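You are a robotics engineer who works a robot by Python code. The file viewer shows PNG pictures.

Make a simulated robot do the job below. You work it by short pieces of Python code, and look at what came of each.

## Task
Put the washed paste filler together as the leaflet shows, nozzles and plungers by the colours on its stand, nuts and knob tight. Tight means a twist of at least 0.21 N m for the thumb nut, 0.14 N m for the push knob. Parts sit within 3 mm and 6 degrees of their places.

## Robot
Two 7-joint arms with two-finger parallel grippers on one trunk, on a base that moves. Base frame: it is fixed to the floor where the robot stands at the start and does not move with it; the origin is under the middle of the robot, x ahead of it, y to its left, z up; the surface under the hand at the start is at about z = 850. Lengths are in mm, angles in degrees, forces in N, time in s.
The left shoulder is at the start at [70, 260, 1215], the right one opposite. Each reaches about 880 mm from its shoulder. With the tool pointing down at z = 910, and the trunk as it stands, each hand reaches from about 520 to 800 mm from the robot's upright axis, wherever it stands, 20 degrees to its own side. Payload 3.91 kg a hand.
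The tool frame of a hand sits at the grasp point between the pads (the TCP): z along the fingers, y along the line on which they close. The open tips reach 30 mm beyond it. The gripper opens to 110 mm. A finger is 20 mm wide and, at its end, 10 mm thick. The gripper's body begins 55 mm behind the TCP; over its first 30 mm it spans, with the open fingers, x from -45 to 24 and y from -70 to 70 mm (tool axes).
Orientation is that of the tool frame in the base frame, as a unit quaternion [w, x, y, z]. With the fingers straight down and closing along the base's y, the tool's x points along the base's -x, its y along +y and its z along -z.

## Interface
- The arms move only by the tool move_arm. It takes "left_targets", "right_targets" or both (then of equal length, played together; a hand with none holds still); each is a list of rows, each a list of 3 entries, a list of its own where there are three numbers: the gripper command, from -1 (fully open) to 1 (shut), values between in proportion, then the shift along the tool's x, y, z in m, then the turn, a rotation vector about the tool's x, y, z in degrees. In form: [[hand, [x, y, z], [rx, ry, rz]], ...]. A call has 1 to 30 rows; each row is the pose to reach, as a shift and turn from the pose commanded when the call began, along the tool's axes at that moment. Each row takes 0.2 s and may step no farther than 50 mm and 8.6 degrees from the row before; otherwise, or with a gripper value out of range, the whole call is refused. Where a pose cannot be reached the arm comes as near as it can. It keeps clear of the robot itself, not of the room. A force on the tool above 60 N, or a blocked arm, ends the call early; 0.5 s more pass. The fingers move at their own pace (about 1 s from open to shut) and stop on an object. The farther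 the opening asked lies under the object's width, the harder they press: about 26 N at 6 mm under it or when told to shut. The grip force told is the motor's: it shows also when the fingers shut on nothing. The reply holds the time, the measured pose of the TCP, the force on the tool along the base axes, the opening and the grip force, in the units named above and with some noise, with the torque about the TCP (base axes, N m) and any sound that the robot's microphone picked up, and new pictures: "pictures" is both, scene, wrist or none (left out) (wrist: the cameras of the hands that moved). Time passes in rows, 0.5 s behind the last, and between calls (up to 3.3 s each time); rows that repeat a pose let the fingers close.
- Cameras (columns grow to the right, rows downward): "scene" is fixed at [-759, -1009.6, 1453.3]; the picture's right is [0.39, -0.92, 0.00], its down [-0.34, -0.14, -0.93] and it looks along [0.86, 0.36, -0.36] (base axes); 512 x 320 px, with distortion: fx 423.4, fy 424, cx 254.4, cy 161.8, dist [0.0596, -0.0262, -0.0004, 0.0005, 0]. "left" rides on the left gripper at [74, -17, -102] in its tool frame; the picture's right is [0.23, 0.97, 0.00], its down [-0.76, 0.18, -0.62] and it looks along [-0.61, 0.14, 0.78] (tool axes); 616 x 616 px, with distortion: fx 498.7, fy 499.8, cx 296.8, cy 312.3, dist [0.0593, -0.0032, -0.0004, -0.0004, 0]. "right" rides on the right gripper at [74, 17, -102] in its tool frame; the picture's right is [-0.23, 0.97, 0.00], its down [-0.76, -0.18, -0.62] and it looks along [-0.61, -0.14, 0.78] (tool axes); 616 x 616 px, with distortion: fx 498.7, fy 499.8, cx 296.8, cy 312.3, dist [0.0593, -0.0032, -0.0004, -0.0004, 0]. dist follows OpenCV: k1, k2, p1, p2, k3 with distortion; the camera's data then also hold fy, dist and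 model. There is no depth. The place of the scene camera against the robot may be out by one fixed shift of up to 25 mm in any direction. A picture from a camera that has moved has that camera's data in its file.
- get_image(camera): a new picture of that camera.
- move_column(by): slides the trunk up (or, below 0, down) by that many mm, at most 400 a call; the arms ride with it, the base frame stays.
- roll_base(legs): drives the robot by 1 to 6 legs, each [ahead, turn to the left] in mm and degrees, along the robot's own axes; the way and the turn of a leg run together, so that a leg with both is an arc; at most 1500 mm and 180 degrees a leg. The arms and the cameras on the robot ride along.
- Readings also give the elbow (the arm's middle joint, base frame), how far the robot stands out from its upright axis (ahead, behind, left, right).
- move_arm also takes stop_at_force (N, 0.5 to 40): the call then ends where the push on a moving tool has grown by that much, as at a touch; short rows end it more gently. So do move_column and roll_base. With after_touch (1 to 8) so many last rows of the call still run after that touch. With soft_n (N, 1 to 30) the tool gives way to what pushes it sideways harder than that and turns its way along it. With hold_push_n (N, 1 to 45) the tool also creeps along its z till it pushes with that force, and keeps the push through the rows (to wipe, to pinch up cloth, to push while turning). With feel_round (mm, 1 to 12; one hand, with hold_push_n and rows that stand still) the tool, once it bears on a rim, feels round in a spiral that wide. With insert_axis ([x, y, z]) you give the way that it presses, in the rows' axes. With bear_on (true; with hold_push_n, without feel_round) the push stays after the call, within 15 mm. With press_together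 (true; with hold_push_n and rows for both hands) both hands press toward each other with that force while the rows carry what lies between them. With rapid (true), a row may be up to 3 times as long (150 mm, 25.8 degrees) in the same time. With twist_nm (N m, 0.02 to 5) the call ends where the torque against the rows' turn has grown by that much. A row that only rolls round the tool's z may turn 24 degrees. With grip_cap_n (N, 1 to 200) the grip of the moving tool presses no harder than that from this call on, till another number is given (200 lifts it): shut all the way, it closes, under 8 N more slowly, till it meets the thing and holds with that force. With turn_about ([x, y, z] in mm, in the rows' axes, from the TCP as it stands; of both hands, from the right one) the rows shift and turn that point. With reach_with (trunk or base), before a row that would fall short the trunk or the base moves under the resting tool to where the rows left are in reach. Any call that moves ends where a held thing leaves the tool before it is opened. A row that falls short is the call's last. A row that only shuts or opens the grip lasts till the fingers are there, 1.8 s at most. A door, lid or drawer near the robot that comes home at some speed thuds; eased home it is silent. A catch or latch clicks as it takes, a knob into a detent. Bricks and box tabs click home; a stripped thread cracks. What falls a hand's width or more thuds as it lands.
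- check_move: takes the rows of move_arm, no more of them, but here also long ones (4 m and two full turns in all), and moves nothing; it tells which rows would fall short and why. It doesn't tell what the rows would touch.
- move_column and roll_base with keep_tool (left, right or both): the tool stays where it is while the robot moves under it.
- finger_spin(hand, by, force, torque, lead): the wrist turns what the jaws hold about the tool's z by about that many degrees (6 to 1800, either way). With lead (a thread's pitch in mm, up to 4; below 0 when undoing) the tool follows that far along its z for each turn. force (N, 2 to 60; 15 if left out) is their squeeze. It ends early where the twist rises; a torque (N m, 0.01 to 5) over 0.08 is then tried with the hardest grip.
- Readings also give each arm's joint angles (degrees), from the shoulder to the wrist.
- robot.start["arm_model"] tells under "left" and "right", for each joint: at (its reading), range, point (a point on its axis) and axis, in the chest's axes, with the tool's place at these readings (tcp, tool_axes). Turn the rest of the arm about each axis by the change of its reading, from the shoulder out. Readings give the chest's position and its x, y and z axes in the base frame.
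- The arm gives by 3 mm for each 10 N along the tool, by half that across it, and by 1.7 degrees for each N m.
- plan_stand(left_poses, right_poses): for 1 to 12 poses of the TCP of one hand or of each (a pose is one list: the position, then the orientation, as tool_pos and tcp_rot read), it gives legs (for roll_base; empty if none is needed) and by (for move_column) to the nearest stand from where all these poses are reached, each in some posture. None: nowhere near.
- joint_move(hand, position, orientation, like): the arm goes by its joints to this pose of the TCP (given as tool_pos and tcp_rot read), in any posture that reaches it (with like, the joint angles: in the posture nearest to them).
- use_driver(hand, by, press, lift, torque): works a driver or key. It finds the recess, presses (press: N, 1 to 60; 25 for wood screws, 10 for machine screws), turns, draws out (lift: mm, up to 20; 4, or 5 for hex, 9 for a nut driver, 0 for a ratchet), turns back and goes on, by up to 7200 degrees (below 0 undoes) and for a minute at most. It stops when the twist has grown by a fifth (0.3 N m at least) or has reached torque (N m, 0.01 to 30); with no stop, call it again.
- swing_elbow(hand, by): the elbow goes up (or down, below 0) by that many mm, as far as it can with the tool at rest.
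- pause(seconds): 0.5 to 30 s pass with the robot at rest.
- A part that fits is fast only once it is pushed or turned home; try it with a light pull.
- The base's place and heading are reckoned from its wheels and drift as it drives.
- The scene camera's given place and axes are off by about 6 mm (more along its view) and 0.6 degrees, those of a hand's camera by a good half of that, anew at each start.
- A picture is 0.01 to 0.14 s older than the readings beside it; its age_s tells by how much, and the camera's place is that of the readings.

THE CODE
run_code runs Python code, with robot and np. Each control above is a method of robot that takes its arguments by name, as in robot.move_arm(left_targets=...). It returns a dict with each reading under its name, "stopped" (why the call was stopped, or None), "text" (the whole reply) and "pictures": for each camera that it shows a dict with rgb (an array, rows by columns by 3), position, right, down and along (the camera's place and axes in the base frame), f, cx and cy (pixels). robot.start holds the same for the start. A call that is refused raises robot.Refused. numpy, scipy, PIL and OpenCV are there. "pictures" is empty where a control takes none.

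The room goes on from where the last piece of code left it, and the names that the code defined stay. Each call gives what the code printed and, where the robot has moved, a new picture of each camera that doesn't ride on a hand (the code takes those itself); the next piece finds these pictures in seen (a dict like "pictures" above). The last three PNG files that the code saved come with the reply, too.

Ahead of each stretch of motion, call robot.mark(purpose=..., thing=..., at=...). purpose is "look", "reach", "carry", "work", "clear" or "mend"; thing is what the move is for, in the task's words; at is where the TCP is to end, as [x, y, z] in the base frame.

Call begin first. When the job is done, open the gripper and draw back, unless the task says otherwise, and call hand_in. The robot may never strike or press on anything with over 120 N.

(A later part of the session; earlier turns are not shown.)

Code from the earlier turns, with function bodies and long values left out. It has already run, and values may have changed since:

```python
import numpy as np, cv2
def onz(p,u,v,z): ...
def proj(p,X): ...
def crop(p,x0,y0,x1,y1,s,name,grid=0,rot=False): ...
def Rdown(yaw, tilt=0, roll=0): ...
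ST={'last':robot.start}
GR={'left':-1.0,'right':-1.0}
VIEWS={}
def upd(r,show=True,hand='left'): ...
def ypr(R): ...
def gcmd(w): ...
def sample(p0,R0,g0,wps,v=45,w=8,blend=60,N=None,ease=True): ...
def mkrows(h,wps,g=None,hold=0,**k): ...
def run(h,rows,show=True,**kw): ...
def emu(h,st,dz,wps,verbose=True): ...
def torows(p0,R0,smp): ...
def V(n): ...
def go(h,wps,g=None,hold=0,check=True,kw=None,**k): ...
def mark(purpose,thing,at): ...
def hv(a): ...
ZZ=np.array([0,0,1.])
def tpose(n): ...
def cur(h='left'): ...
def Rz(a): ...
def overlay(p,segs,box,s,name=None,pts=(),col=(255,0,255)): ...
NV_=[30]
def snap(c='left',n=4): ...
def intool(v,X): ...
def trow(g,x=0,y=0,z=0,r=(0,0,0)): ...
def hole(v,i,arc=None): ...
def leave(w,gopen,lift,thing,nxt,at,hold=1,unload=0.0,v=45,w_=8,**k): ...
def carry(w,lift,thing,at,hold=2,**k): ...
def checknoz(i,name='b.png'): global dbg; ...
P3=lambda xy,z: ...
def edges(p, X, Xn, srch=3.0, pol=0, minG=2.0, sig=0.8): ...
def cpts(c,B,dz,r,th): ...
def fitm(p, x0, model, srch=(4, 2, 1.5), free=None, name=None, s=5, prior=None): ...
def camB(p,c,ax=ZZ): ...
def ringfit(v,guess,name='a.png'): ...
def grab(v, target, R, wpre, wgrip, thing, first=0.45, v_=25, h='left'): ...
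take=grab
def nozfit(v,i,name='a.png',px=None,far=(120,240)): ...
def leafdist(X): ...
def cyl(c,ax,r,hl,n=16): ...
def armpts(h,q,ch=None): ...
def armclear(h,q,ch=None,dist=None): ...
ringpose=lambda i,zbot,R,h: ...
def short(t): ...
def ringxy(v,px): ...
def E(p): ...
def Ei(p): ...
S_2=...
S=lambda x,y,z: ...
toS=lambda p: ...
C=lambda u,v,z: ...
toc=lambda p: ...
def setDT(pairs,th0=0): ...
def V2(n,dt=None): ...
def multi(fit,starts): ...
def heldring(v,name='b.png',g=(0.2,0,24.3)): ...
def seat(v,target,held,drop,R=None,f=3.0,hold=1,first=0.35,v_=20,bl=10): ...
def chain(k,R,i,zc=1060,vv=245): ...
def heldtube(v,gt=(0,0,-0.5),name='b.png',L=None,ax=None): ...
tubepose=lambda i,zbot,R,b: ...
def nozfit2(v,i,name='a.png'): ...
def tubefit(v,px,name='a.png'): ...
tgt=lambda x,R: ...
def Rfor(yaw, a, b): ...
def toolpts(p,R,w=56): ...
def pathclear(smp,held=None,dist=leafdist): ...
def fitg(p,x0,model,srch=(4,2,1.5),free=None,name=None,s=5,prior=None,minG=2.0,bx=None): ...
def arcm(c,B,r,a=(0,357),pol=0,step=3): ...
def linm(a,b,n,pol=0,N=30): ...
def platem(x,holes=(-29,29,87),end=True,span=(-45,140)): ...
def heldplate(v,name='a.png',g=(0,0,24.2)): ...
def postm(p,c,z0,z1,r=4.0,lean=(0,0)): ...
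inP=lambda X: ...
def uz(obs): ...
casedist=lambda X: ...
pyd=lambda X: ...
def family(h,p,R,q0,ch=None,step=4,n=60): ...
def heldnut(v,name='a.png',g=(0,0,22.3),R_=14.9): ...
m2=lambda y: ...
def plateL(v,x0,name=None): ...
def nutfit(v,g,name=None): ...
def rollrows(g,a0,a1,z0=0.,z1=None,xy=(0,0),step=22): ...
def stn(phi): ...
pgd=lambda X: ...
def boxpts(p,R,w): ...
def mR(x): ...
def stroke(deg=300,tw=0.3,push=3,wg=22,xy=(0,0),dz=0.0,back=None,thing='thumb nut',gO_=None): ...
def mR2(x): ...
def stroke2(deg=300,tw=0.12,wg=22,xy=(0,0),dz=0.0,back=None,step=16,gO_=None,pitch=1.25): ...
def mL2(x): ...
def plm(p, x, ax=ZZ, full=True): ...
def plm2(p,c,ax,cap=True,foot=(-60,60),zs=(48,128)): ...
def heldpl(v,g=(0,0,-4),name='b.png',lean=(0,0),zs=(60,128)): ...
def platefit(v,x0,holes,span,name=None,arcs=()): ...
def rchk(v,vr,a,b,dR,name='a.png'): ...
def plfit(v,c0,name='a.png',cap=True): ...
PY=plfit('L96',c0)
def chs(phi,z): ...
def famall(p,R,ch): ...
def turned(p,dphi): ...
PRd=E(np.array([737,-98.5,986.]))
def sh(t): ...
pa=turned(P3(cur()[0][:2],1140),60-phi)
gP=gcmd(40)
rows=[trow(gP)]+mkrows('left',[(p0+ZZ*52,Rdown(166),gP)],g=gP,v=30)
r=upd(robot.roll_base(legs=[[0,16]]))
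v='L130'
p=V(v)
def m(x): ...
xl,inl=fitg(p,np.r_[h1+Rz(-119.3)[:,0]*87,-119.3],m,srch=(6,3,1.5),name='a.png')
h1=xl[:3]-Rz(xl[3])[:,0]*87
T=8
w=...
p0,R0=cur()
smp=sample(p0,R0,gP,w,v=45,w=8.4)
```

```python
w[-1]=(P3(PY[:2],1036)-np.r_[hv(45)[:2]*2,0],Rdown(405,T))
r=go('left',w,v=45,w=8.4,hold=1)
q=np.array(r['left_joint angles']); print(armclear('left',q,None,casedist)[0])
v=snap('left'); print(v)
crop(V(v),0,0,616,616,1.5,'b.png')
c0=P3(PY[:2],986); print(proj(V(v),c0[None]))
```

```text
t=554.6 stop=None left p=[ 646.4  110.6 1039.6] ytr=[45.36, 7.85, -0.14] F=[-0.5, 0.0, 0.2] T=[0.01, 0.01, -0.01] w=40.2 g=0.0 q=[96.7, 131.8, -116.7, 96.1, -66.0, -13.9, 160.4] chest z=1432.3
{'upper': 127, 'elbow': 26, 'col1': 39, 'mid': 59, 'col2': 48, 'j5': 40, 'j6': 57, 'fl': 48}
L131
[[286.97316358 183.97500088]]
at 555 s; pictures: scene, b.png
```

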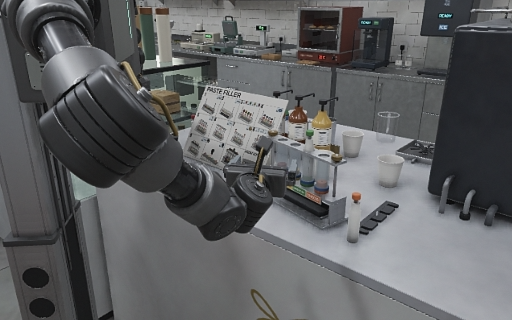

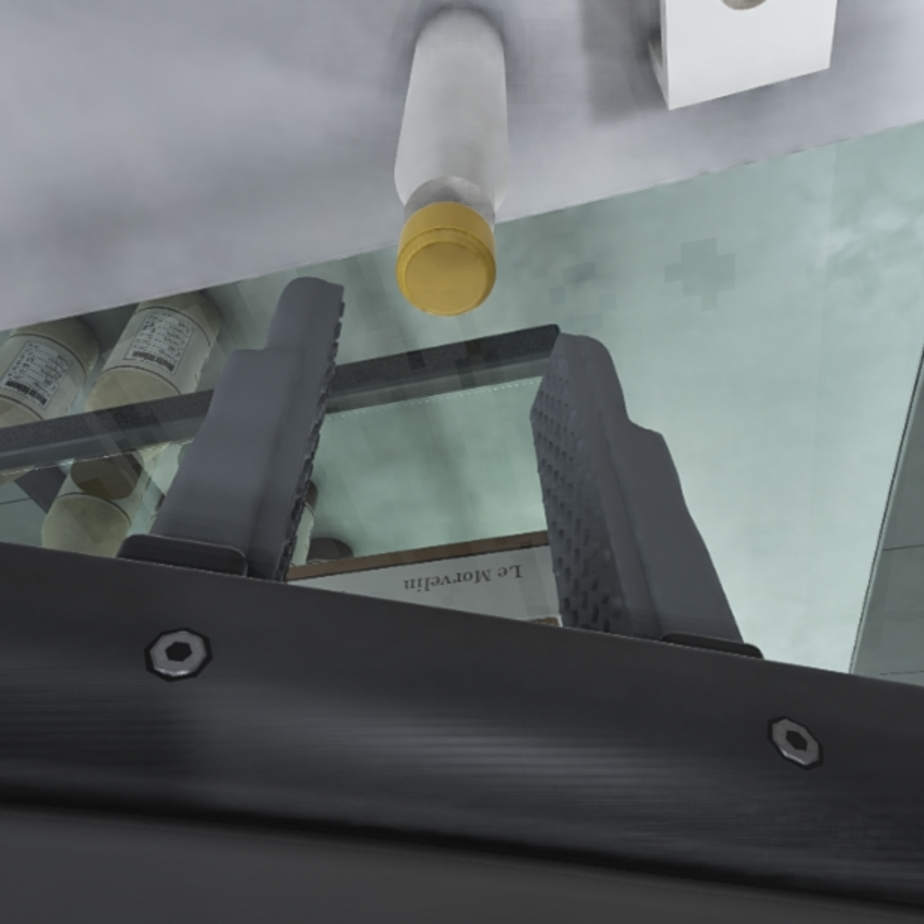

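```python
xy_=plfit(v,onz(V(v),297,180,986))
```

```text
plunger [648.61 111.76 986.01] 0.49 in tool [ 4.86 -0.7  53.48]
at 555 s; pictures: a.png
```

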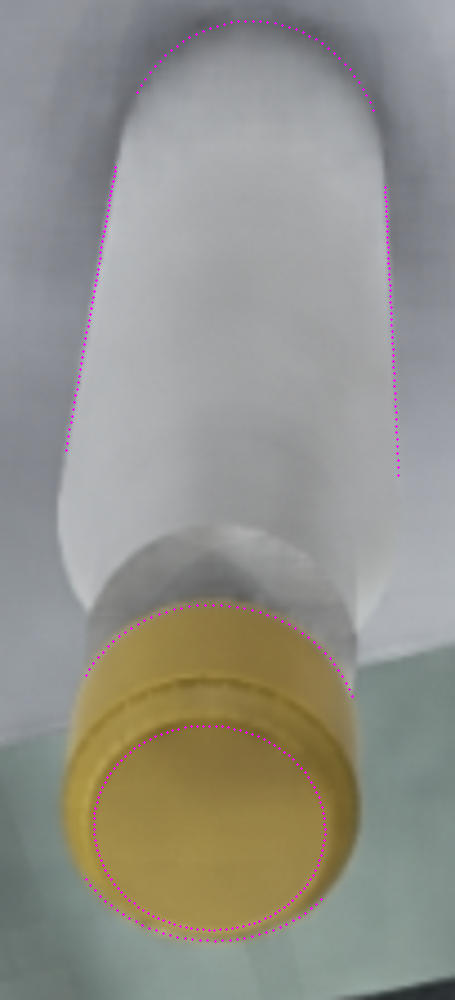

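```python
R=Rdown(45,T)
tg=xy_-ZZ*17-R[:,2]*14
r=take(v,tg,R,36,14,'yellow plunger',first=0.4)
q=np.array(r['left_joint angles']); print(armclear('left',q,None,casedist)[0])
v=snap('left'); print(v)
crop(V(v),150,0,500,380,2.5,'a.png',grid=20)
a,b=heldpl(v,g=(-2.4,0,-2.8),lean=(14,0))
```

```text
shift [  1.   -0.2 -56.8]
t=556.5 stop=None left p=[649.3 108.8 982. ] ytr=[44.59, 8.44, 0.27] F=[0.4, 0.3, -0.1] T=[0.0, 0.01, 0.01] w=23.4 g=23.9 q=[103.9, 130.2, -128.7, 90.0, -58.8, -16.7, 156.2] chest z=1432.3
{'upper': 128, 'elbow': 31, 'col1': 45, 'mid': 63, 'col2': 50, 'j5': 40, 'j6': 62, 'fl': 50}
L132
cap [-1.49 -0.24 -4.21] foot [ 17.26   0.24 129.48] world lean [-2.0000e-02  1.5600e+00 -1.3499e+02] 0.66
at 557 s; pictures: scene, a.png, b.png
```

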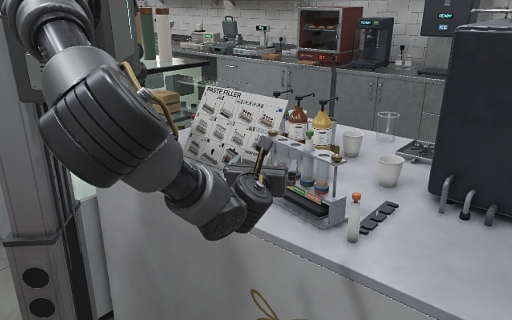

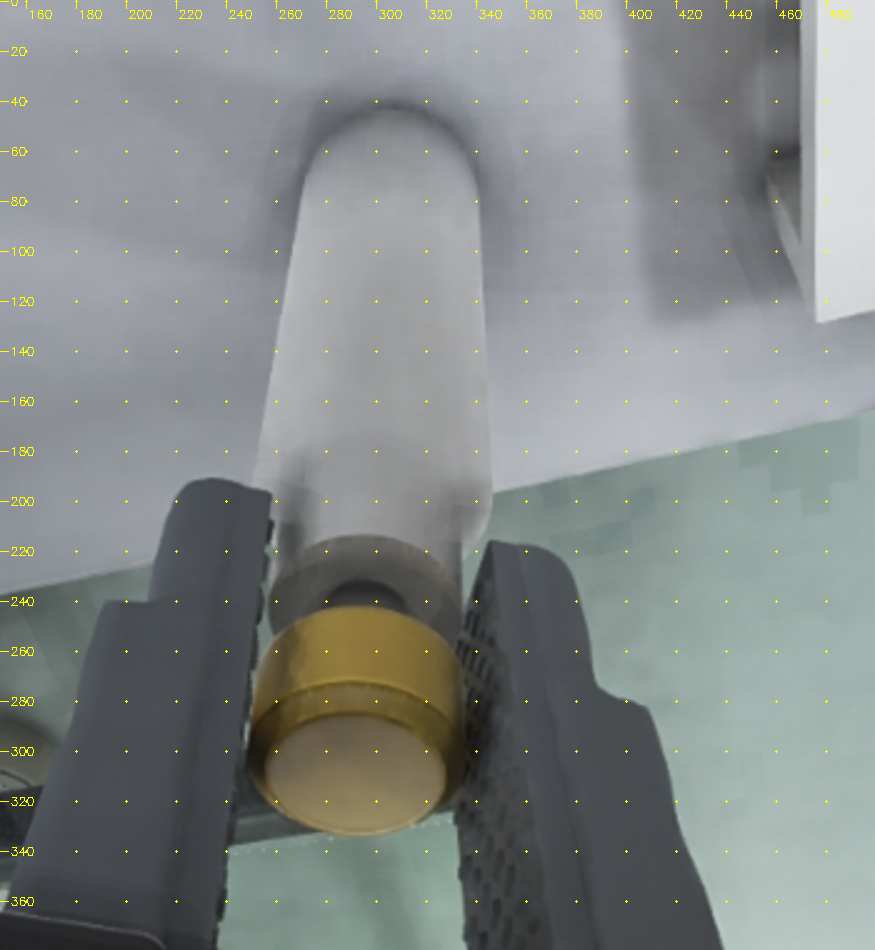

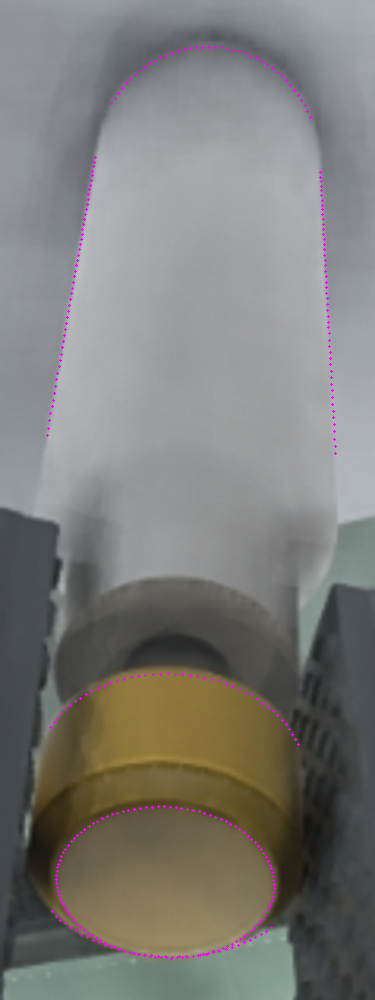

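```python
def plpts(a,b):
    d=(b-a)/np.linalg.norm(b-a); e1=np.cross(d,[0,1,0]); e1/=np.linalg.norm(e1); e2=np.cross(d,e1)
    return np.array([a+d*s+15*(e1*np.cos(t)+e2*np.sin(t)) for s in (45,90,135) for t in np.radians(np.arange(0,360,30))])
def standdist(X):
    s=toS(X); d1=np.linalg.norm(np.maximum(0,[abs(s[0])-150,abs(s[1])-23,X[2]-1039.5])); d2=np.linalg.norm(np.maximum(0,[np.hypot(abs(s[0])-135,s[1])-15,X[2]-1055]))
    d3=np.linalg.norm(np.maximum(0,[abs(s[0])-160,abs(s[1])-45,X[2]-935])); return min(d1,d2,d3)
Ri=Rfor(270,a,b); print(ypr(Ri))
end=S(-29,0,1050)-Ri@b
w=[(C(130,222,1066),Rdown(372,T)),(C(-60,238,1065),Rdown(332,T)),(C(-190,238,1072),Rdown(298,T)),(S(-185,-45,1192),Rdown(278,T),None,45),(end,Ri)]
p0,R0=cur(); smp=sample(p0,R0,GR['left'],[(p0+ZZ*65,R0,None,35)]+w,v=42,w=8.3)
hp=plpts(a,b); print(len(smp),pathclear(smp,hp),pathclear(smp,hp,standdist),pathclear(smp,hp,casedist).min())
print(sh(robot.check_move(left_targets=torows(p0,R0,smp[:30]))['text']))
```

```text
[-89.97   7.98  -0.21]
25 [185. 190. 168. 137. 101.  67.  44.  38.  35.  32.  30.  30.  30.  31.
  37.  51.  71.  92. 113. 129. 138. 149. 169. 185. 195.] [569. 569. 542. 510. 481. 452. 414. 378. 343. 309. 276. 243. 214. 189.
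 165. 145. 120.  88.  57.  28.   6.   6.  13.  11.  10.] 38.0
ok
at 557 s; pictures: scene
```

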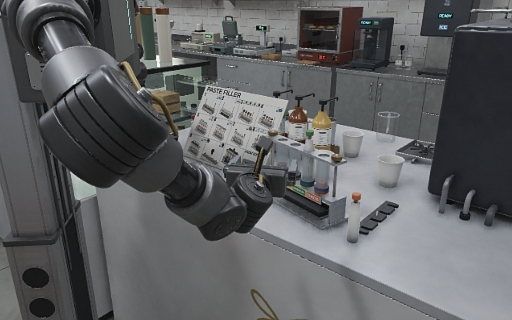

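```python
w=[(C(130,222,1066),Rdown(372,T)),(C(-60,238,1065),Rdown(332,T)),(C(-180,238,1072),Rdown(298,T)),(S(-195,-55,1203),Rdown(278,T),None,40),(S(-90,-25,1200),Rdown(272,T),None,30),(end,Ri)]
smp=sample(p0,R0,GR['left'],[(p0+ZZ*65,R0,None,35)]+w,v=42,w=8.3)
d1,d2=pathclear(smp,hp),pathclear(smp,hp,standdist); print(len(smp),d1.min(),d2[-9:])
t=sh(robot.check_move(left_targets=torows(p0,R0,smp[:30]))['text']); print(t)
if t=='ok' and d2[:-2].min()>=14:
    r=carry(w,65,'yellow plunger',P3(end[:2],1091),v=42,w=8.3,b0=35) if False else None
    mark('carry','yellow plunger',P3(end[:2],1091))
    r=run('left',torows(p0,R0,smp+[smp[-1]]*2))
    v=snap('left',6); vr=snap('right'); print(v,vr)
    crop(V(v),100,0,520,360,2.3,'a.png',grid=20)
    crop(V(vr),220,20,560,240,3,'c.png',grid=20)
    a,b=heldpl(v,g=a,lean=(14,0))
```

```text
25 30.0 [120.  89.  62.  40.  20.  19.  22.  14.  10.]
ok
t=562.2 stop=None left p=[ 410.7 -654.5 1183.6] ytr=[-89.71, 8.49, -0.03] F=[0.5, -0.1, -0.4] T=[-0.03, 0.0, -0.01] w=23.4 g=24.6 q=[103.7, 21.4, -110.6, 97.0, -67.2, 4.6, 137.5] chest z=1432.3
L133 R133
cap [ 0.21 -0.91 -6.04] foot [ 16.48   0.45 127.97] world lean [   1.32   -3.68 -134.94] 0.64
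at 562 s; pictures: scene, a.png, c.png, b.png
```

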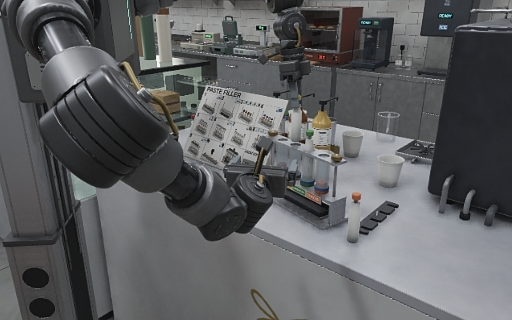

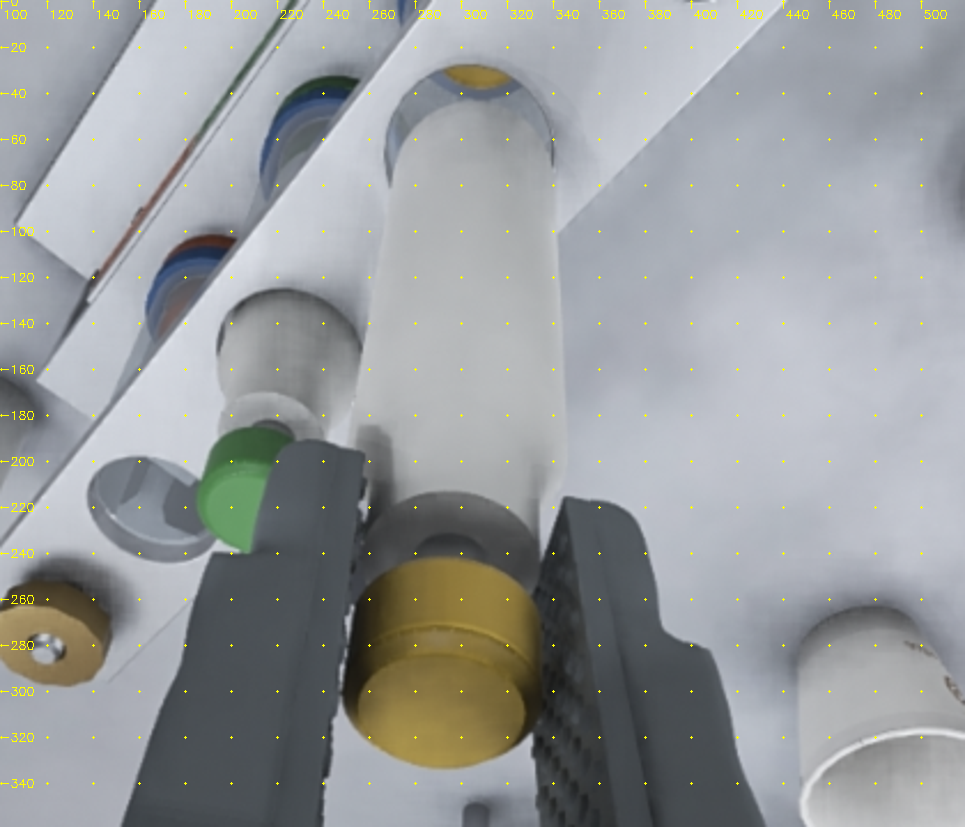

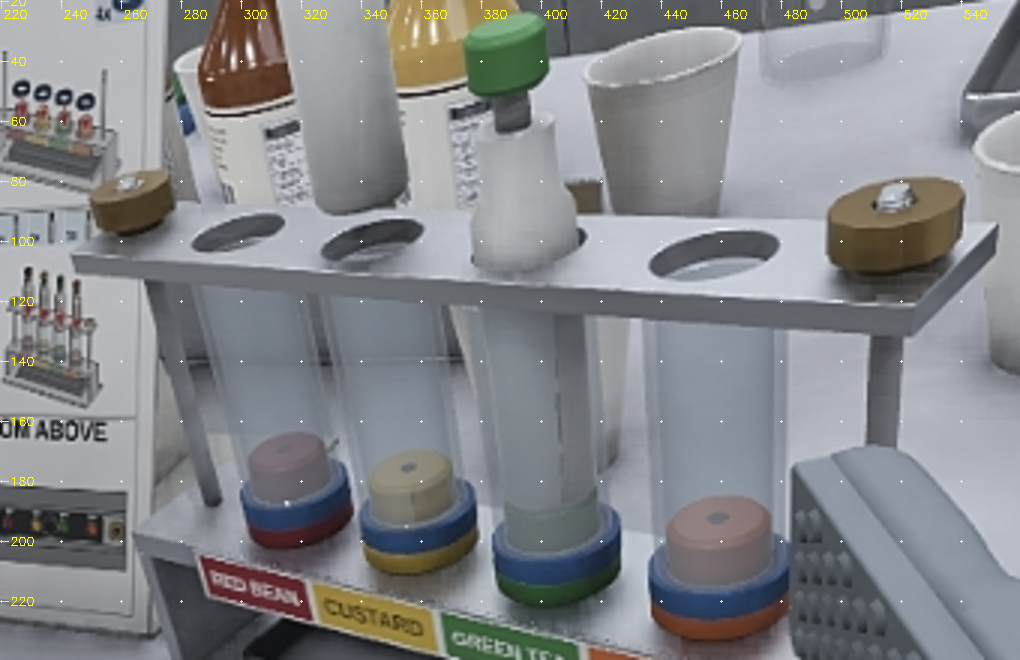

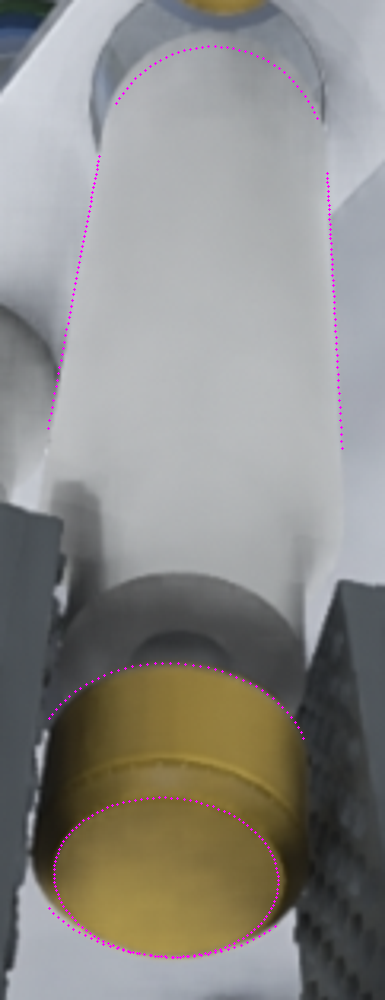

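```python
def footfit(v,a,b0,name='a.png',du=(-1,0,1,2)):
    p=V(v); tp,tR=tpose(v); c=tp+tR@a
    def ax(x):
        d=tR@(a-np.array([x[0],x[1],b0[2]])); return d/np.linalg.norm(d)
    def m(x):
        mm=plm2(p,c,ax(x),cap=False,foot=(-55,55),zs=(95,128)); return mm
    res=[fitg(p,[b0[0]+d,b0[1]],m,srch=(1.5,1.2),minG=3) for d in du]; print([(r_[0].round(2).tolist(),r_[1]) for r_ in res])
    x,inl=max(res,key=lambda r_:r_[1]); x,inl=fitg(p,x,m,srch=(1.2,),name=name,s=9,minG=3)
    return intool(v,c-ax(x)*135)
a=np.array([-1.49,-0.24,-4.21]); b=footfit(v,a,np.array([17.26,0.24,129.48])); print(b)
def platefit(v,x0,holes,span,name=None,arcs=(),span2=None,zfix=None):
    p=V(v); span2=span2 or span
    def m(x):
        B=Rz(x[3]); c=x[:3]; ex,ey=B[:,0],B[:,1]
        return [arcm(c+ex*h,B,16.39) for h in holes]+[arcm(c+ex*h,camB(p,c+ex*h),16.39,aa) for h,aa in arcs]+[linm(c+ex*sp[0]+ey*s*22.66,c+ex*sp[1]+ey*s*22.66,ey*s,0,80) for s,sp in ((-1,span),(1,span2))]
    x,inl=fitg(p,x0,m,srch=(6,3,1.5),name=name); print('plate',x.round(2),inl); return x
xq=platefit(v,np.r_[S(0,0,1039.2),-119.3],(),(-45,125),'b.png',arcs=[(-29,(-85,85)),(87,(-160,20)),(29,(-60,40))],span2=(-80,-20))
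h2=xq[:3]-Rz(xq[3])[:,0]*29; print('hole in tool',intool(v,h2).round(2), 'foot',(tpose(v)[0]+tpose(v)[1]@b).round(2),'hole',h2.round(2))
xr=platefit(vr,np.r_[S(0,0,1040),-119.3],(-87,-29,87),(-100,115),None)
rchk(v,vr,a,b,xr[:3]-xq[:3],'c.png')
```

```text
[([17.45, 0.19], 0.63), ([17.92, 0.08], 0.82), ([17.93, 0.08], 0.78), ([17.83, 0.11], 0.72)]
[1.79284936e+01 8.81063317e-02 1.29385713e+02]
plate [ 396.09 -682.18 1038.99 -119.27] 0.84
hole in tool [ 18.98  -0.64 143.54] foot [ 411.   -655.83 1053.14] hole [ 410.27 -656.88 1038.99]
plate [ 393.08 -682.23 1040.77 -119.62] 0.83
side: lateral (dir [-0.97  0.2   0.14]) [ 0.73 -1.71 -0.32] 0.8
at 562 s; pictures: a.png, b.png, c.png
```

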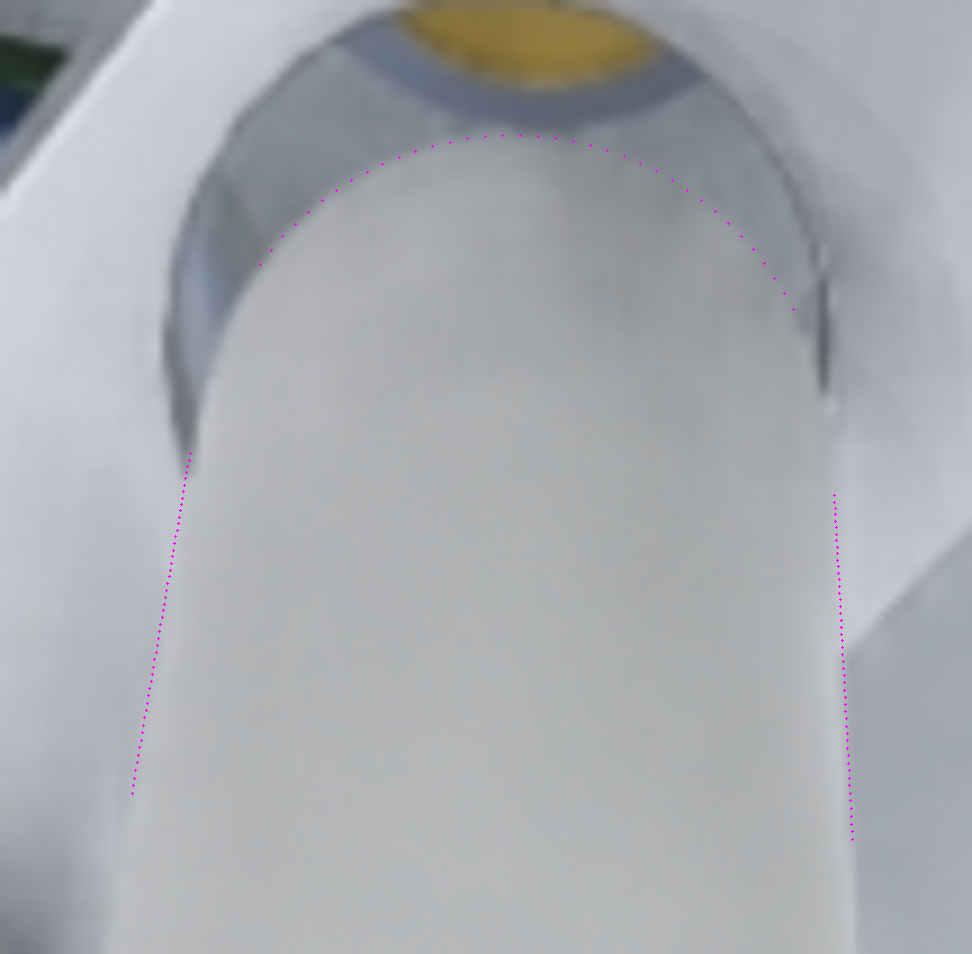

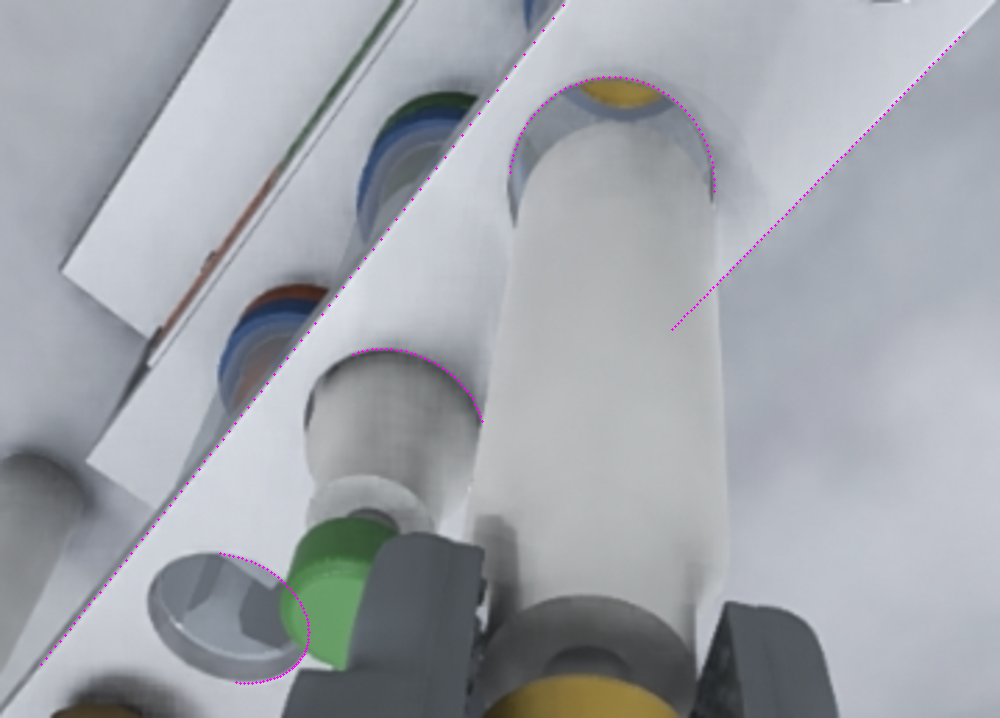

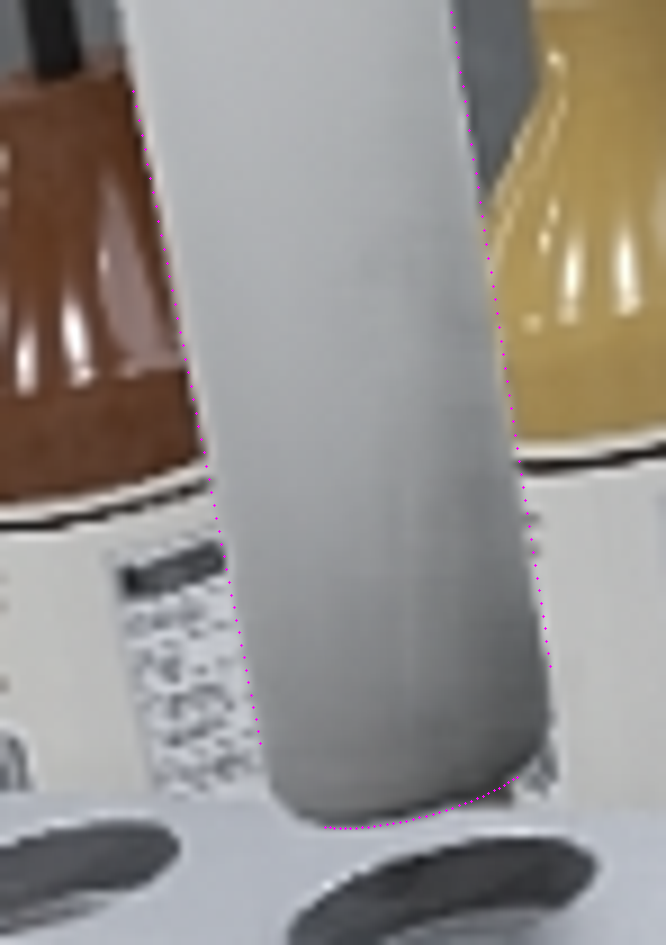

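```python
b=np.array([17.5,0.2,130.0]); Rp=Rfor(270,a,b); print(ypr(Rp))
r=seat(v,h2,b,83,R=Rp,f=4.0,first=0.06)
v=snap('left',6); vr=snap('right'); print(v,vr)
crop(V(v),100,0,520,360,2.3,'a.png',grid=20)
crop(V(vr),220,0,560,240,3,'c.png',grid=20)
```

```text
[-89.97   8.05  -0.19]
shift [ -0.5  -1.5 -13.6]
t=566.2 stop=stopped in row 9 (left hand): the force on the tool changed by as much as was asked; the commanded pose now lies on the row's line, as far along as the tool got left p=[ 410.5 -657.1 1104.6] ytr=[-90.15, 7.82, -0.53] F=[-0.4, 2.6, -3.5] T=[0.09, 0.05, 0.01] w=23.3 g=24.5 q=[96.0, 19.7, -114.8, 92.2, -61.1, -0.3, 133.7] chest z=1432.3
   >> ["stopped in row 9 (left hand): the force on the tool changed by as much as was asked; the commanded pose now lies on the row's line, as far along as the tool got"]
L134 R134
at 566 s; pictures: scene, a.png, c.png
```

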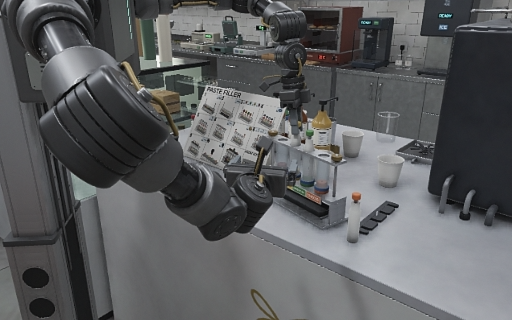

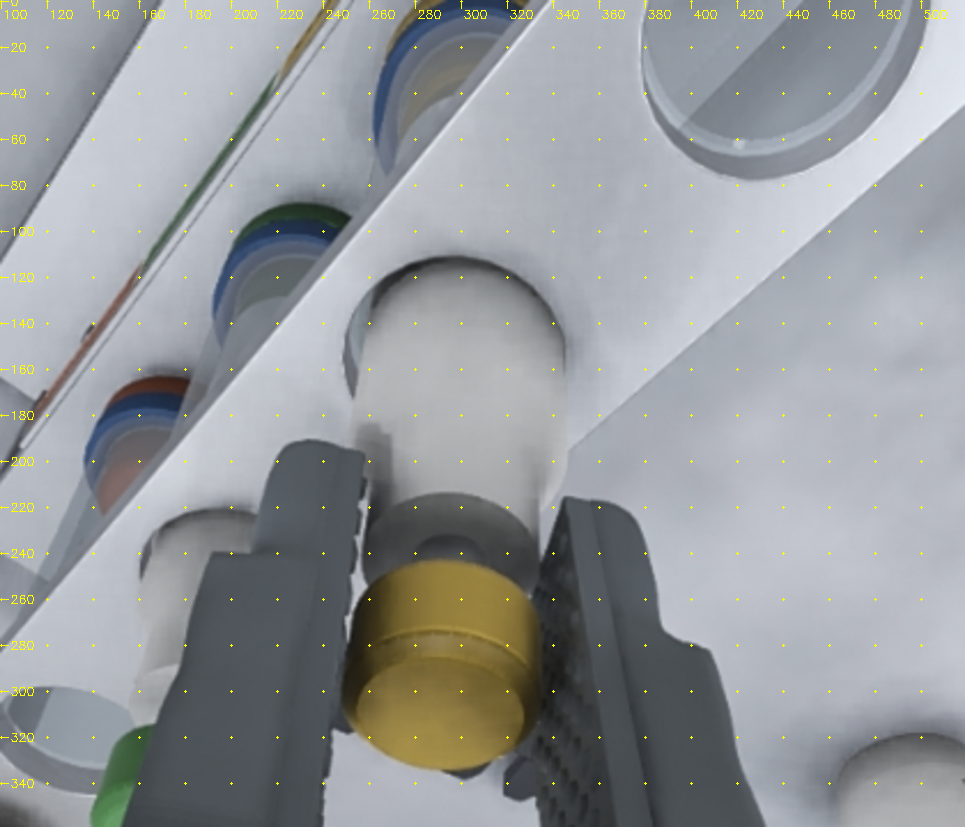

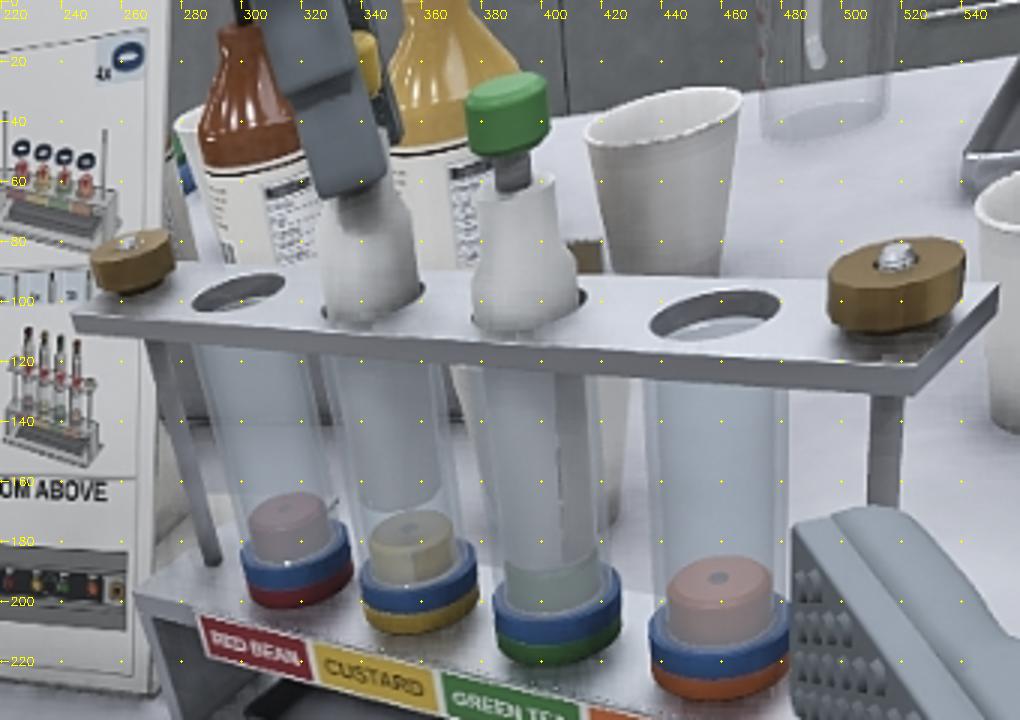

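```python
p0,R0=cur(); e=p0+np.array([-0.1,0.7,0])
smp=[(e-ZZ*d,R0,GR['left']) for d in (4,9,14,17,17)]
r=run('left',torows(p0,R0,smp),stop_at_force=9)
v=snap('left',6); vr=snap('right'); print(v,vr)
crop(V(vr),220,0,560,240,3,'c.png',grid=20)
```

```text
t=567.5 stop=None left p=[ 409.5 -655.6 1093.3] ytr=[-90.23, 8.04, -0.49] F=[0.4, 1.0, 4.9] T=[0.0, 0.05, 0.01] w=23.3 g=24.2 q=[94.5, 19.7, -115.0, 91.6, -60.3, -1.7, 133.1] chest z=1432.4
L135 R135
at 567 s; pictures: scene, c.png
```

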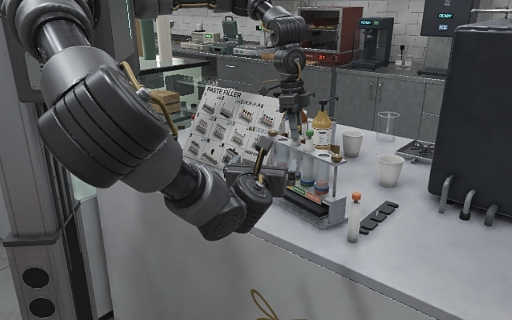

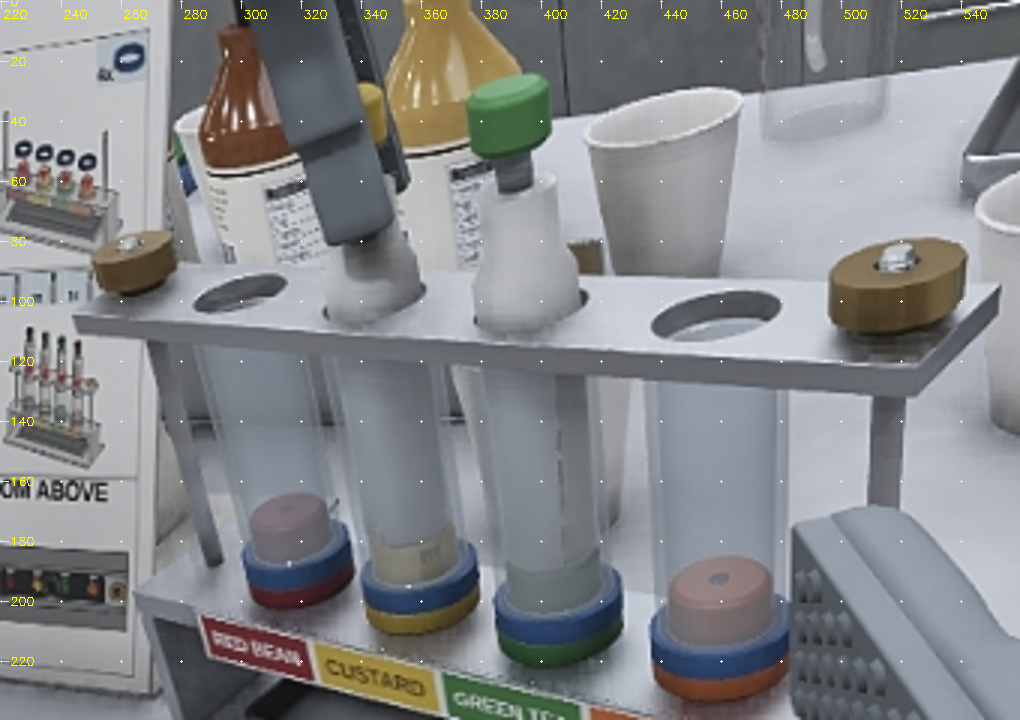

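```python
PRd=E(np.array([737,-98.5,986.]))
def gpose(P_,yaw,tilt,dep=17):
    R=Rdown(yaw,tilt); return P_-ZZ*dep-R[:,2]*14,R
for tilt in (8,14,18):
    out=[]
    for yaw in (210,225,240,255,270):
        tg,R=gpose(PRd,yaw,tilt); out.append(round(min(min(leafdist(x) for x in toolpts(tg+ZZ*dz,R,40)) for dz in (0,25,50,75))))
    print(tilt,out)
# denser check of the motor box and body
def densepts(p,R,w=40):
    P=[[x,y,z] for x in (-24,24) for y in np.linspace(-68,68,9) for z in (-55,-70,-85,-105)]+[[-45,y,z] for y in (-17,0,17) for z in (-55,-70,-85,-105)]+[[45*np.cos(t),45*np.sin(t),z] for t in np.radians(np.arange(0,360,30)) for z in (-100,-125,-150)]
    return np.vstack([np.array(P,float)@R.T+p,toolpts(p,R,w)])
for tilt in (8,14,18):
    out=[]
    for yaw in (210,225,240,255,270):
        tg,R=gpose(PRd,yaw,tilt); out.append(round(min(min(leafdist(x) for x in densepts(tg+ZZ*dz,R,40)) for dz in (0,25,50,75))))
    print(tilt,out)
print([ (k,proj(V(k),PRd[None])[0].round()) for k in VIEWS if k[0] in 'LR' and (PRd-np.array(V(k)['position']))@np.array(V(k)['along'])>50 and (lambda uv:0<uv[0]<616 and 0<uv[1]<420)(proj(V(k),PRd[None])[0])][:30])
```

```text
8 [4, 6, 6, 11, 14]
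14 [5, 12, 14, 19, 21]
18 [4, 16, 20, 24, 21]
8 [1, 6, 6, 11, 11]
14 [3, 12, 14, 19, 19]
18 [4, 16, 20, 24, 21]
[('L0', array([191., 391.])), ('R3', array([491., 262.])), ('R4', array([491., 261.])), ('R4b', array([491., 261.])), ('L5', array([ 60., 222.])), ('R5', array([491., 261.])), ('R13', array([492., 261.])), ('R17', array([ 93., 157.])), ('R19', array([ 92., 154.])), ('R20', array([59., 96.])), ('R21', array([57., 97.])), ('R22', array([57., 97.])), ('R23', array([58., 97.])), ('R24', array([57., 96.])), ('R25', array([57., 97.])), ('R26', array([58., 97.])), ('R27', array([57., 97.])), ('R28', array([58., 97.])), ('R29', array([57., 97.])), ('R30', array([57., 96.])), ('R34', array([57., 97.])), ('R35', array([57., 97.])), ('R36', array([58., 95.])), ('R41', array([57., 97.])), ('R46', array([57., 97.])), ('R50', array([57., 97.])), ('R51', array([57., 97.])), ('R52', array([57., 97.])), ('R53', array([58., 97.])), ('R55', array([58., 97.]))]
at 567 s; pictures: none, as the robot has not moved
```

```python
T=13; tg,Rr=gpose(PRd,265,T); hov=tg+ZZ*56
w=[(S(-150,-10,1135),Rdown(268,8)),(C(-200,245,1075),Rdown(266,8)),(C(-60,245,1065),Rdown(265,10)),(C(125,255,1065),Rdown(265,T),None,45),(hov,Rr)]
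p0,R0=cur(); gP=gcmd(40)
smp=sample(p0,R0,gP,[(p0+ZZ*50,R0,gP,20)]+w,v=45,w=8)
def pc2(smp,held=None,dist=leafdist):
    return np.round([min(dist(x) for x in (densepts(p,R,55*(1-g)) if held is None else np.vstack([densepts(p,R,55*(1-g)),held@R.T+p]))) for p,R,g in smp])
print(len(smp),pc2(smp),pc2(smp,dist=standdist)[:10])
chain=[(p0+ZZ*50,R0)]+[(x[0],x[1]) for x in w]+[(tg,Rr),(tg+ZZ*30,Rr),(C(140,240,1060),Rr),(C(-60,238,1065),Rr),(C(-180,238,1072),Rr),(S(-200,-55,1203),Rr),(S(-87,0,1185),Rr),(S(-87,0,1091),Rr),(S(-87,0,1145),Rr)]
print(sh(robot.check_move(left_targets=torows(p0,R0,[(p_,R_,0) for p_,R_ in chain]))['text']))
fam=family('left',tg,Rr,np.array([110,100,-127,110,-62,-5,30.]))
for q in fam[::3]: print(q.round(),armclear('left',q)[0])
```

```text
19 [179. 180. 157. 132. 113. 100.  87.  74.  66.  62.  60.  58.  57.  55.
  53.  46.  34.  37.  27.] [ 42.  71.  55.  49.  47.  59.  90. 127. 168. 211.]
ok
[-65. 109. -33.  84.  22.  17.  79.] {'upper': 342, 'elbow': 298, 'col1': 266, 'mid': 224, 'col2': 157, 'j5': 140, 'j6': 57, 'fl': 34}
[-51. 104. -34.  85.   8.  19.  70.] {'upper': 353, 'elbow': 318, 'col1': 282, 'mid': 235, 'col2': 164, 'j5': 136, 'j6': 56, 'fl': 34}
[-33.  99. -41.  85.  -4.  19.  63.] {'upper': 359, 'elbow': 331, 'col1': 292, 'mid': 242, 'col2': 169, 'j5': 133, 'j6': 56, 'fl': 34}
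[-15.  97. -53.  85. -11.  18.  59.] {'upper': 362, 'elbow': 337, 'col1': 296, 'mid': 245, 'col2': 172, 'j5': 131, 'j6': 57, 'fl': 34}
[  4.  95. -68.  84. -16.  18.  56.] {'upper': 363, 'elbow': 341, 'col1': 298, 'mid': 246, 'col2': 173, 'j5': 130, 'j6': 57, 'fl': 34}
[ 22.  95. -83.  84. -19.  18.  54.] {'upper': 364, 'elbow': 343, 'col1': 299, 'mid': 247, 'col2': 174, 'j5': 129, 'j6': 57, 'fl': 34}
[ 40.  95. -98.  84. -22.  17.  52.] {'upper': 364, 'elbow': 344, 'col1': 300, 'mid': 248, 'col2': 174, 'j5': 128, 'j6': 57, 'fl': 34}
[  58.   95. -113.   84.  -26.   16.   50.] {'upper': 364, 'elbow': 344, 'col1': 301, 'mid': 248, 'col2': 175, 'j5': 127, 'j6': 57, 'fl': 34}
[  77.   96. -128.   83.  -30.   16.   48.] {'upper': 363, 'elbow': 345, 'col1': 300, 'mid': 248, 'col2': 174, 'j5': 126, 'j6': 56, 'fl': 34}
[  95.   98. -141.   82.  -36.   14.   44.] {'upper': 363, 'elbow': 343, 'col1': 298, 'mid': 246, 'col2': 173, 'j5': 125, 'j6': 56, 'fl': 34}
at 567 s; pictures: scene
```

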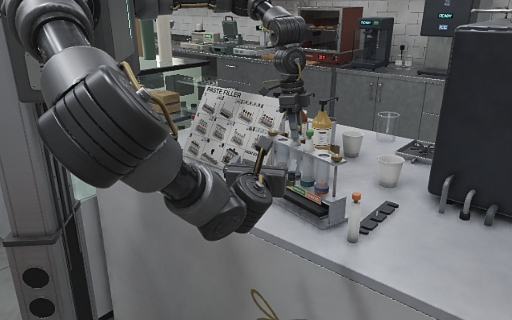

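```python
r=leave(w,gP,50,'yellow plunger','red plunger',tg,hold=2)
v=snap('left'); vr=snap('right'); print(v,vr)
crop(V(v),0,0,616,616,1.5,'b.png'); crop(V(vr),220,0,560,240,3,'c.png',grid=20)
print(proj(V(v),PRd[None]))
```

```text
t=572.6 stop=None left p=[ 738.8  -94.9 1037.4] ytr=[-94.95, 12.78, -0.15] F=[-0.6, -0.5, -0.1] T=[0.02, -0.02, 0.0] w=39.7 g=0.0 q=[93.1, 104.4, -122.1, 86.6, -52.9, 10.7, 40.1] chest z=1432.3
L136 R136
[[298.12348786 183.65478075]]
at 573 s; pictures: scene, b.png, c.png
```

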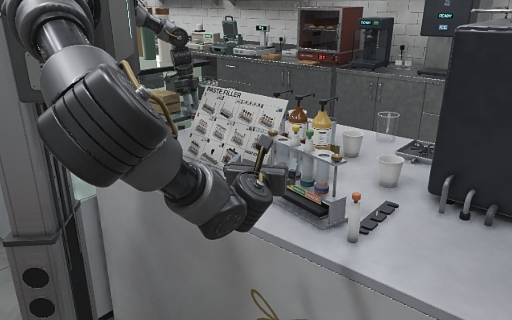

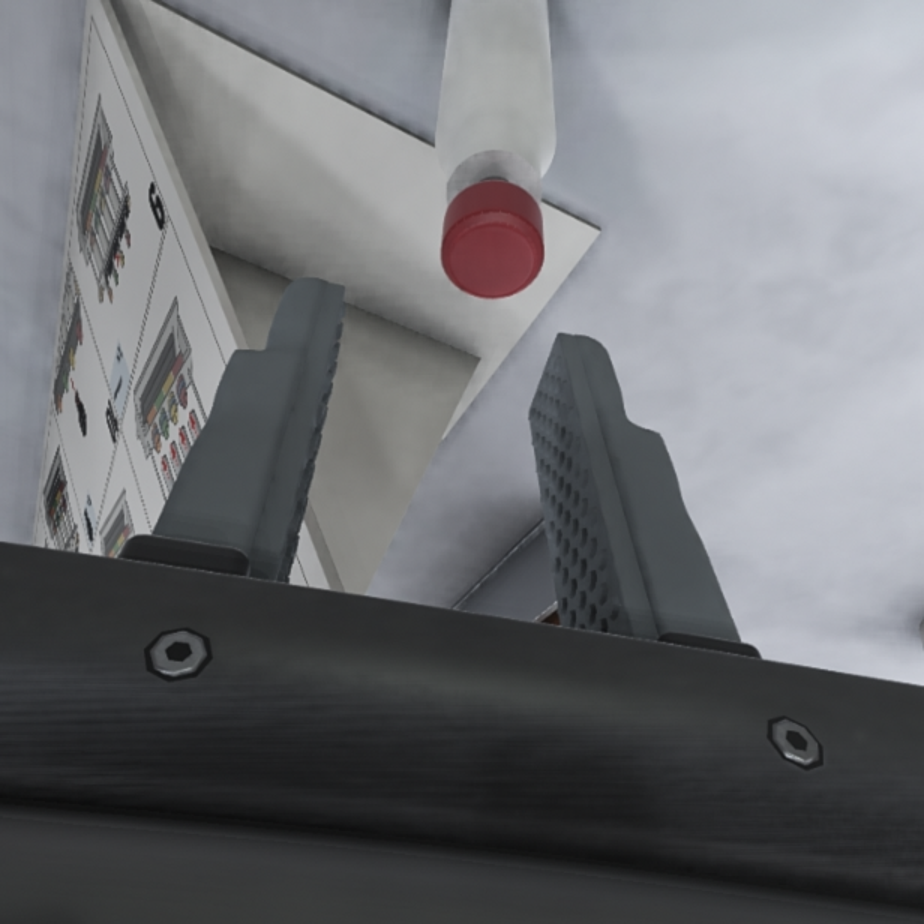

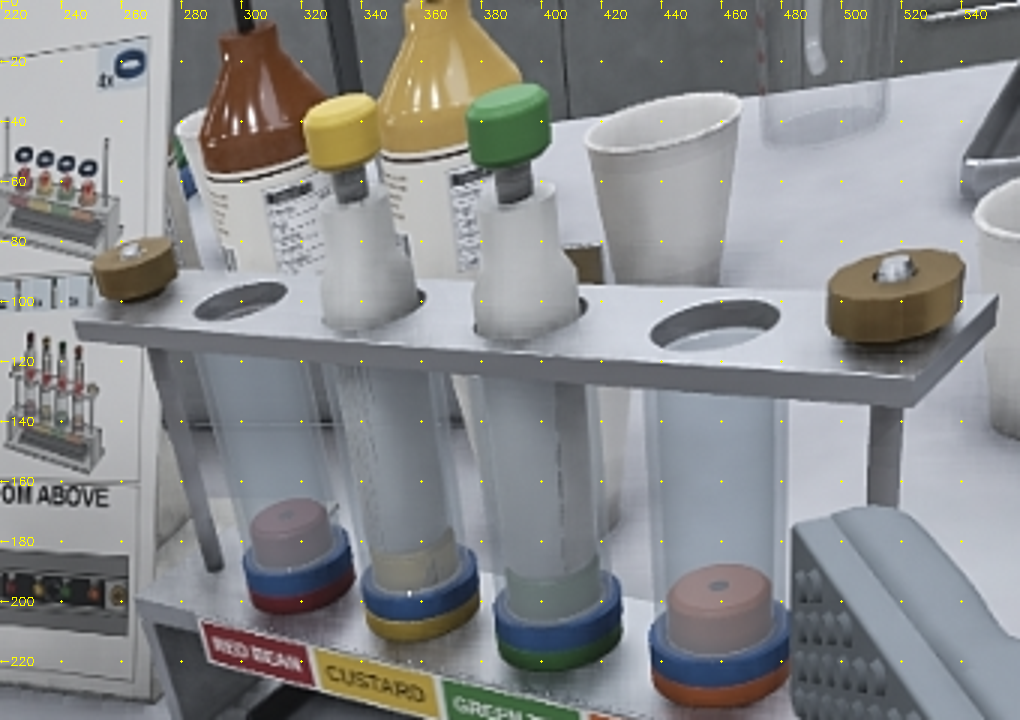

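```python
p=V(v)
def plfit2(v,c0,name='a.png',zs=(55,100)):
    p=V(v)
    def m(x):
        mm=plm2(p,x,ZZ,zs=zs); del mm[3]; return mm
    x,inl=multi(lambda s:fitg(p,s,m,srch=(4,2,1.5),prior=lambda x:np.array([(x[2]-986)*3])),[np.array(c0)+[dx,dy,0] for dx,dy in ((0,0),(1.5,0),(-1.5,0),(0,1.5),(0,-1.5))])
    x,inl=fitg(p,x,m,srch=(1.5,),name=name,prior=lambda x:np.array([(x[2]-986)*3])); print('plunger',x.round(2),inl,'in tool',intool(v,x).round(2)); return x
xr_=plfit2(v,onz(p,328,171,986)); print(toc(xr_))
for px in ((100,1),(250,76),(400,153)): print(toc(onz(p,*px,853)).round(1))
segs=[np.array([C(84,238+152*t,850+263*t) for t in np.linspace(0,1,80)])]
overlay(p,segs,(0,0,400,400),2.4,'b.png')
tg,Rr=gpose(xr_,265,T); print(min(min(leafdist(x) for x in densepts(tg+ZZ*dz,Rr,36)) for dz in (0,25,50)))
```

```text
plunger [746.29 -94.73 985.43] 0.73 in tool [12.09  7.67 50.37]
[137.19561525 347.95578418]
[ 86.9 248.6]
[ 87.5 325.4]
[ 85.7 422.2]
23.028996466256377
at 573 s; pictures: a.png, b.png
```

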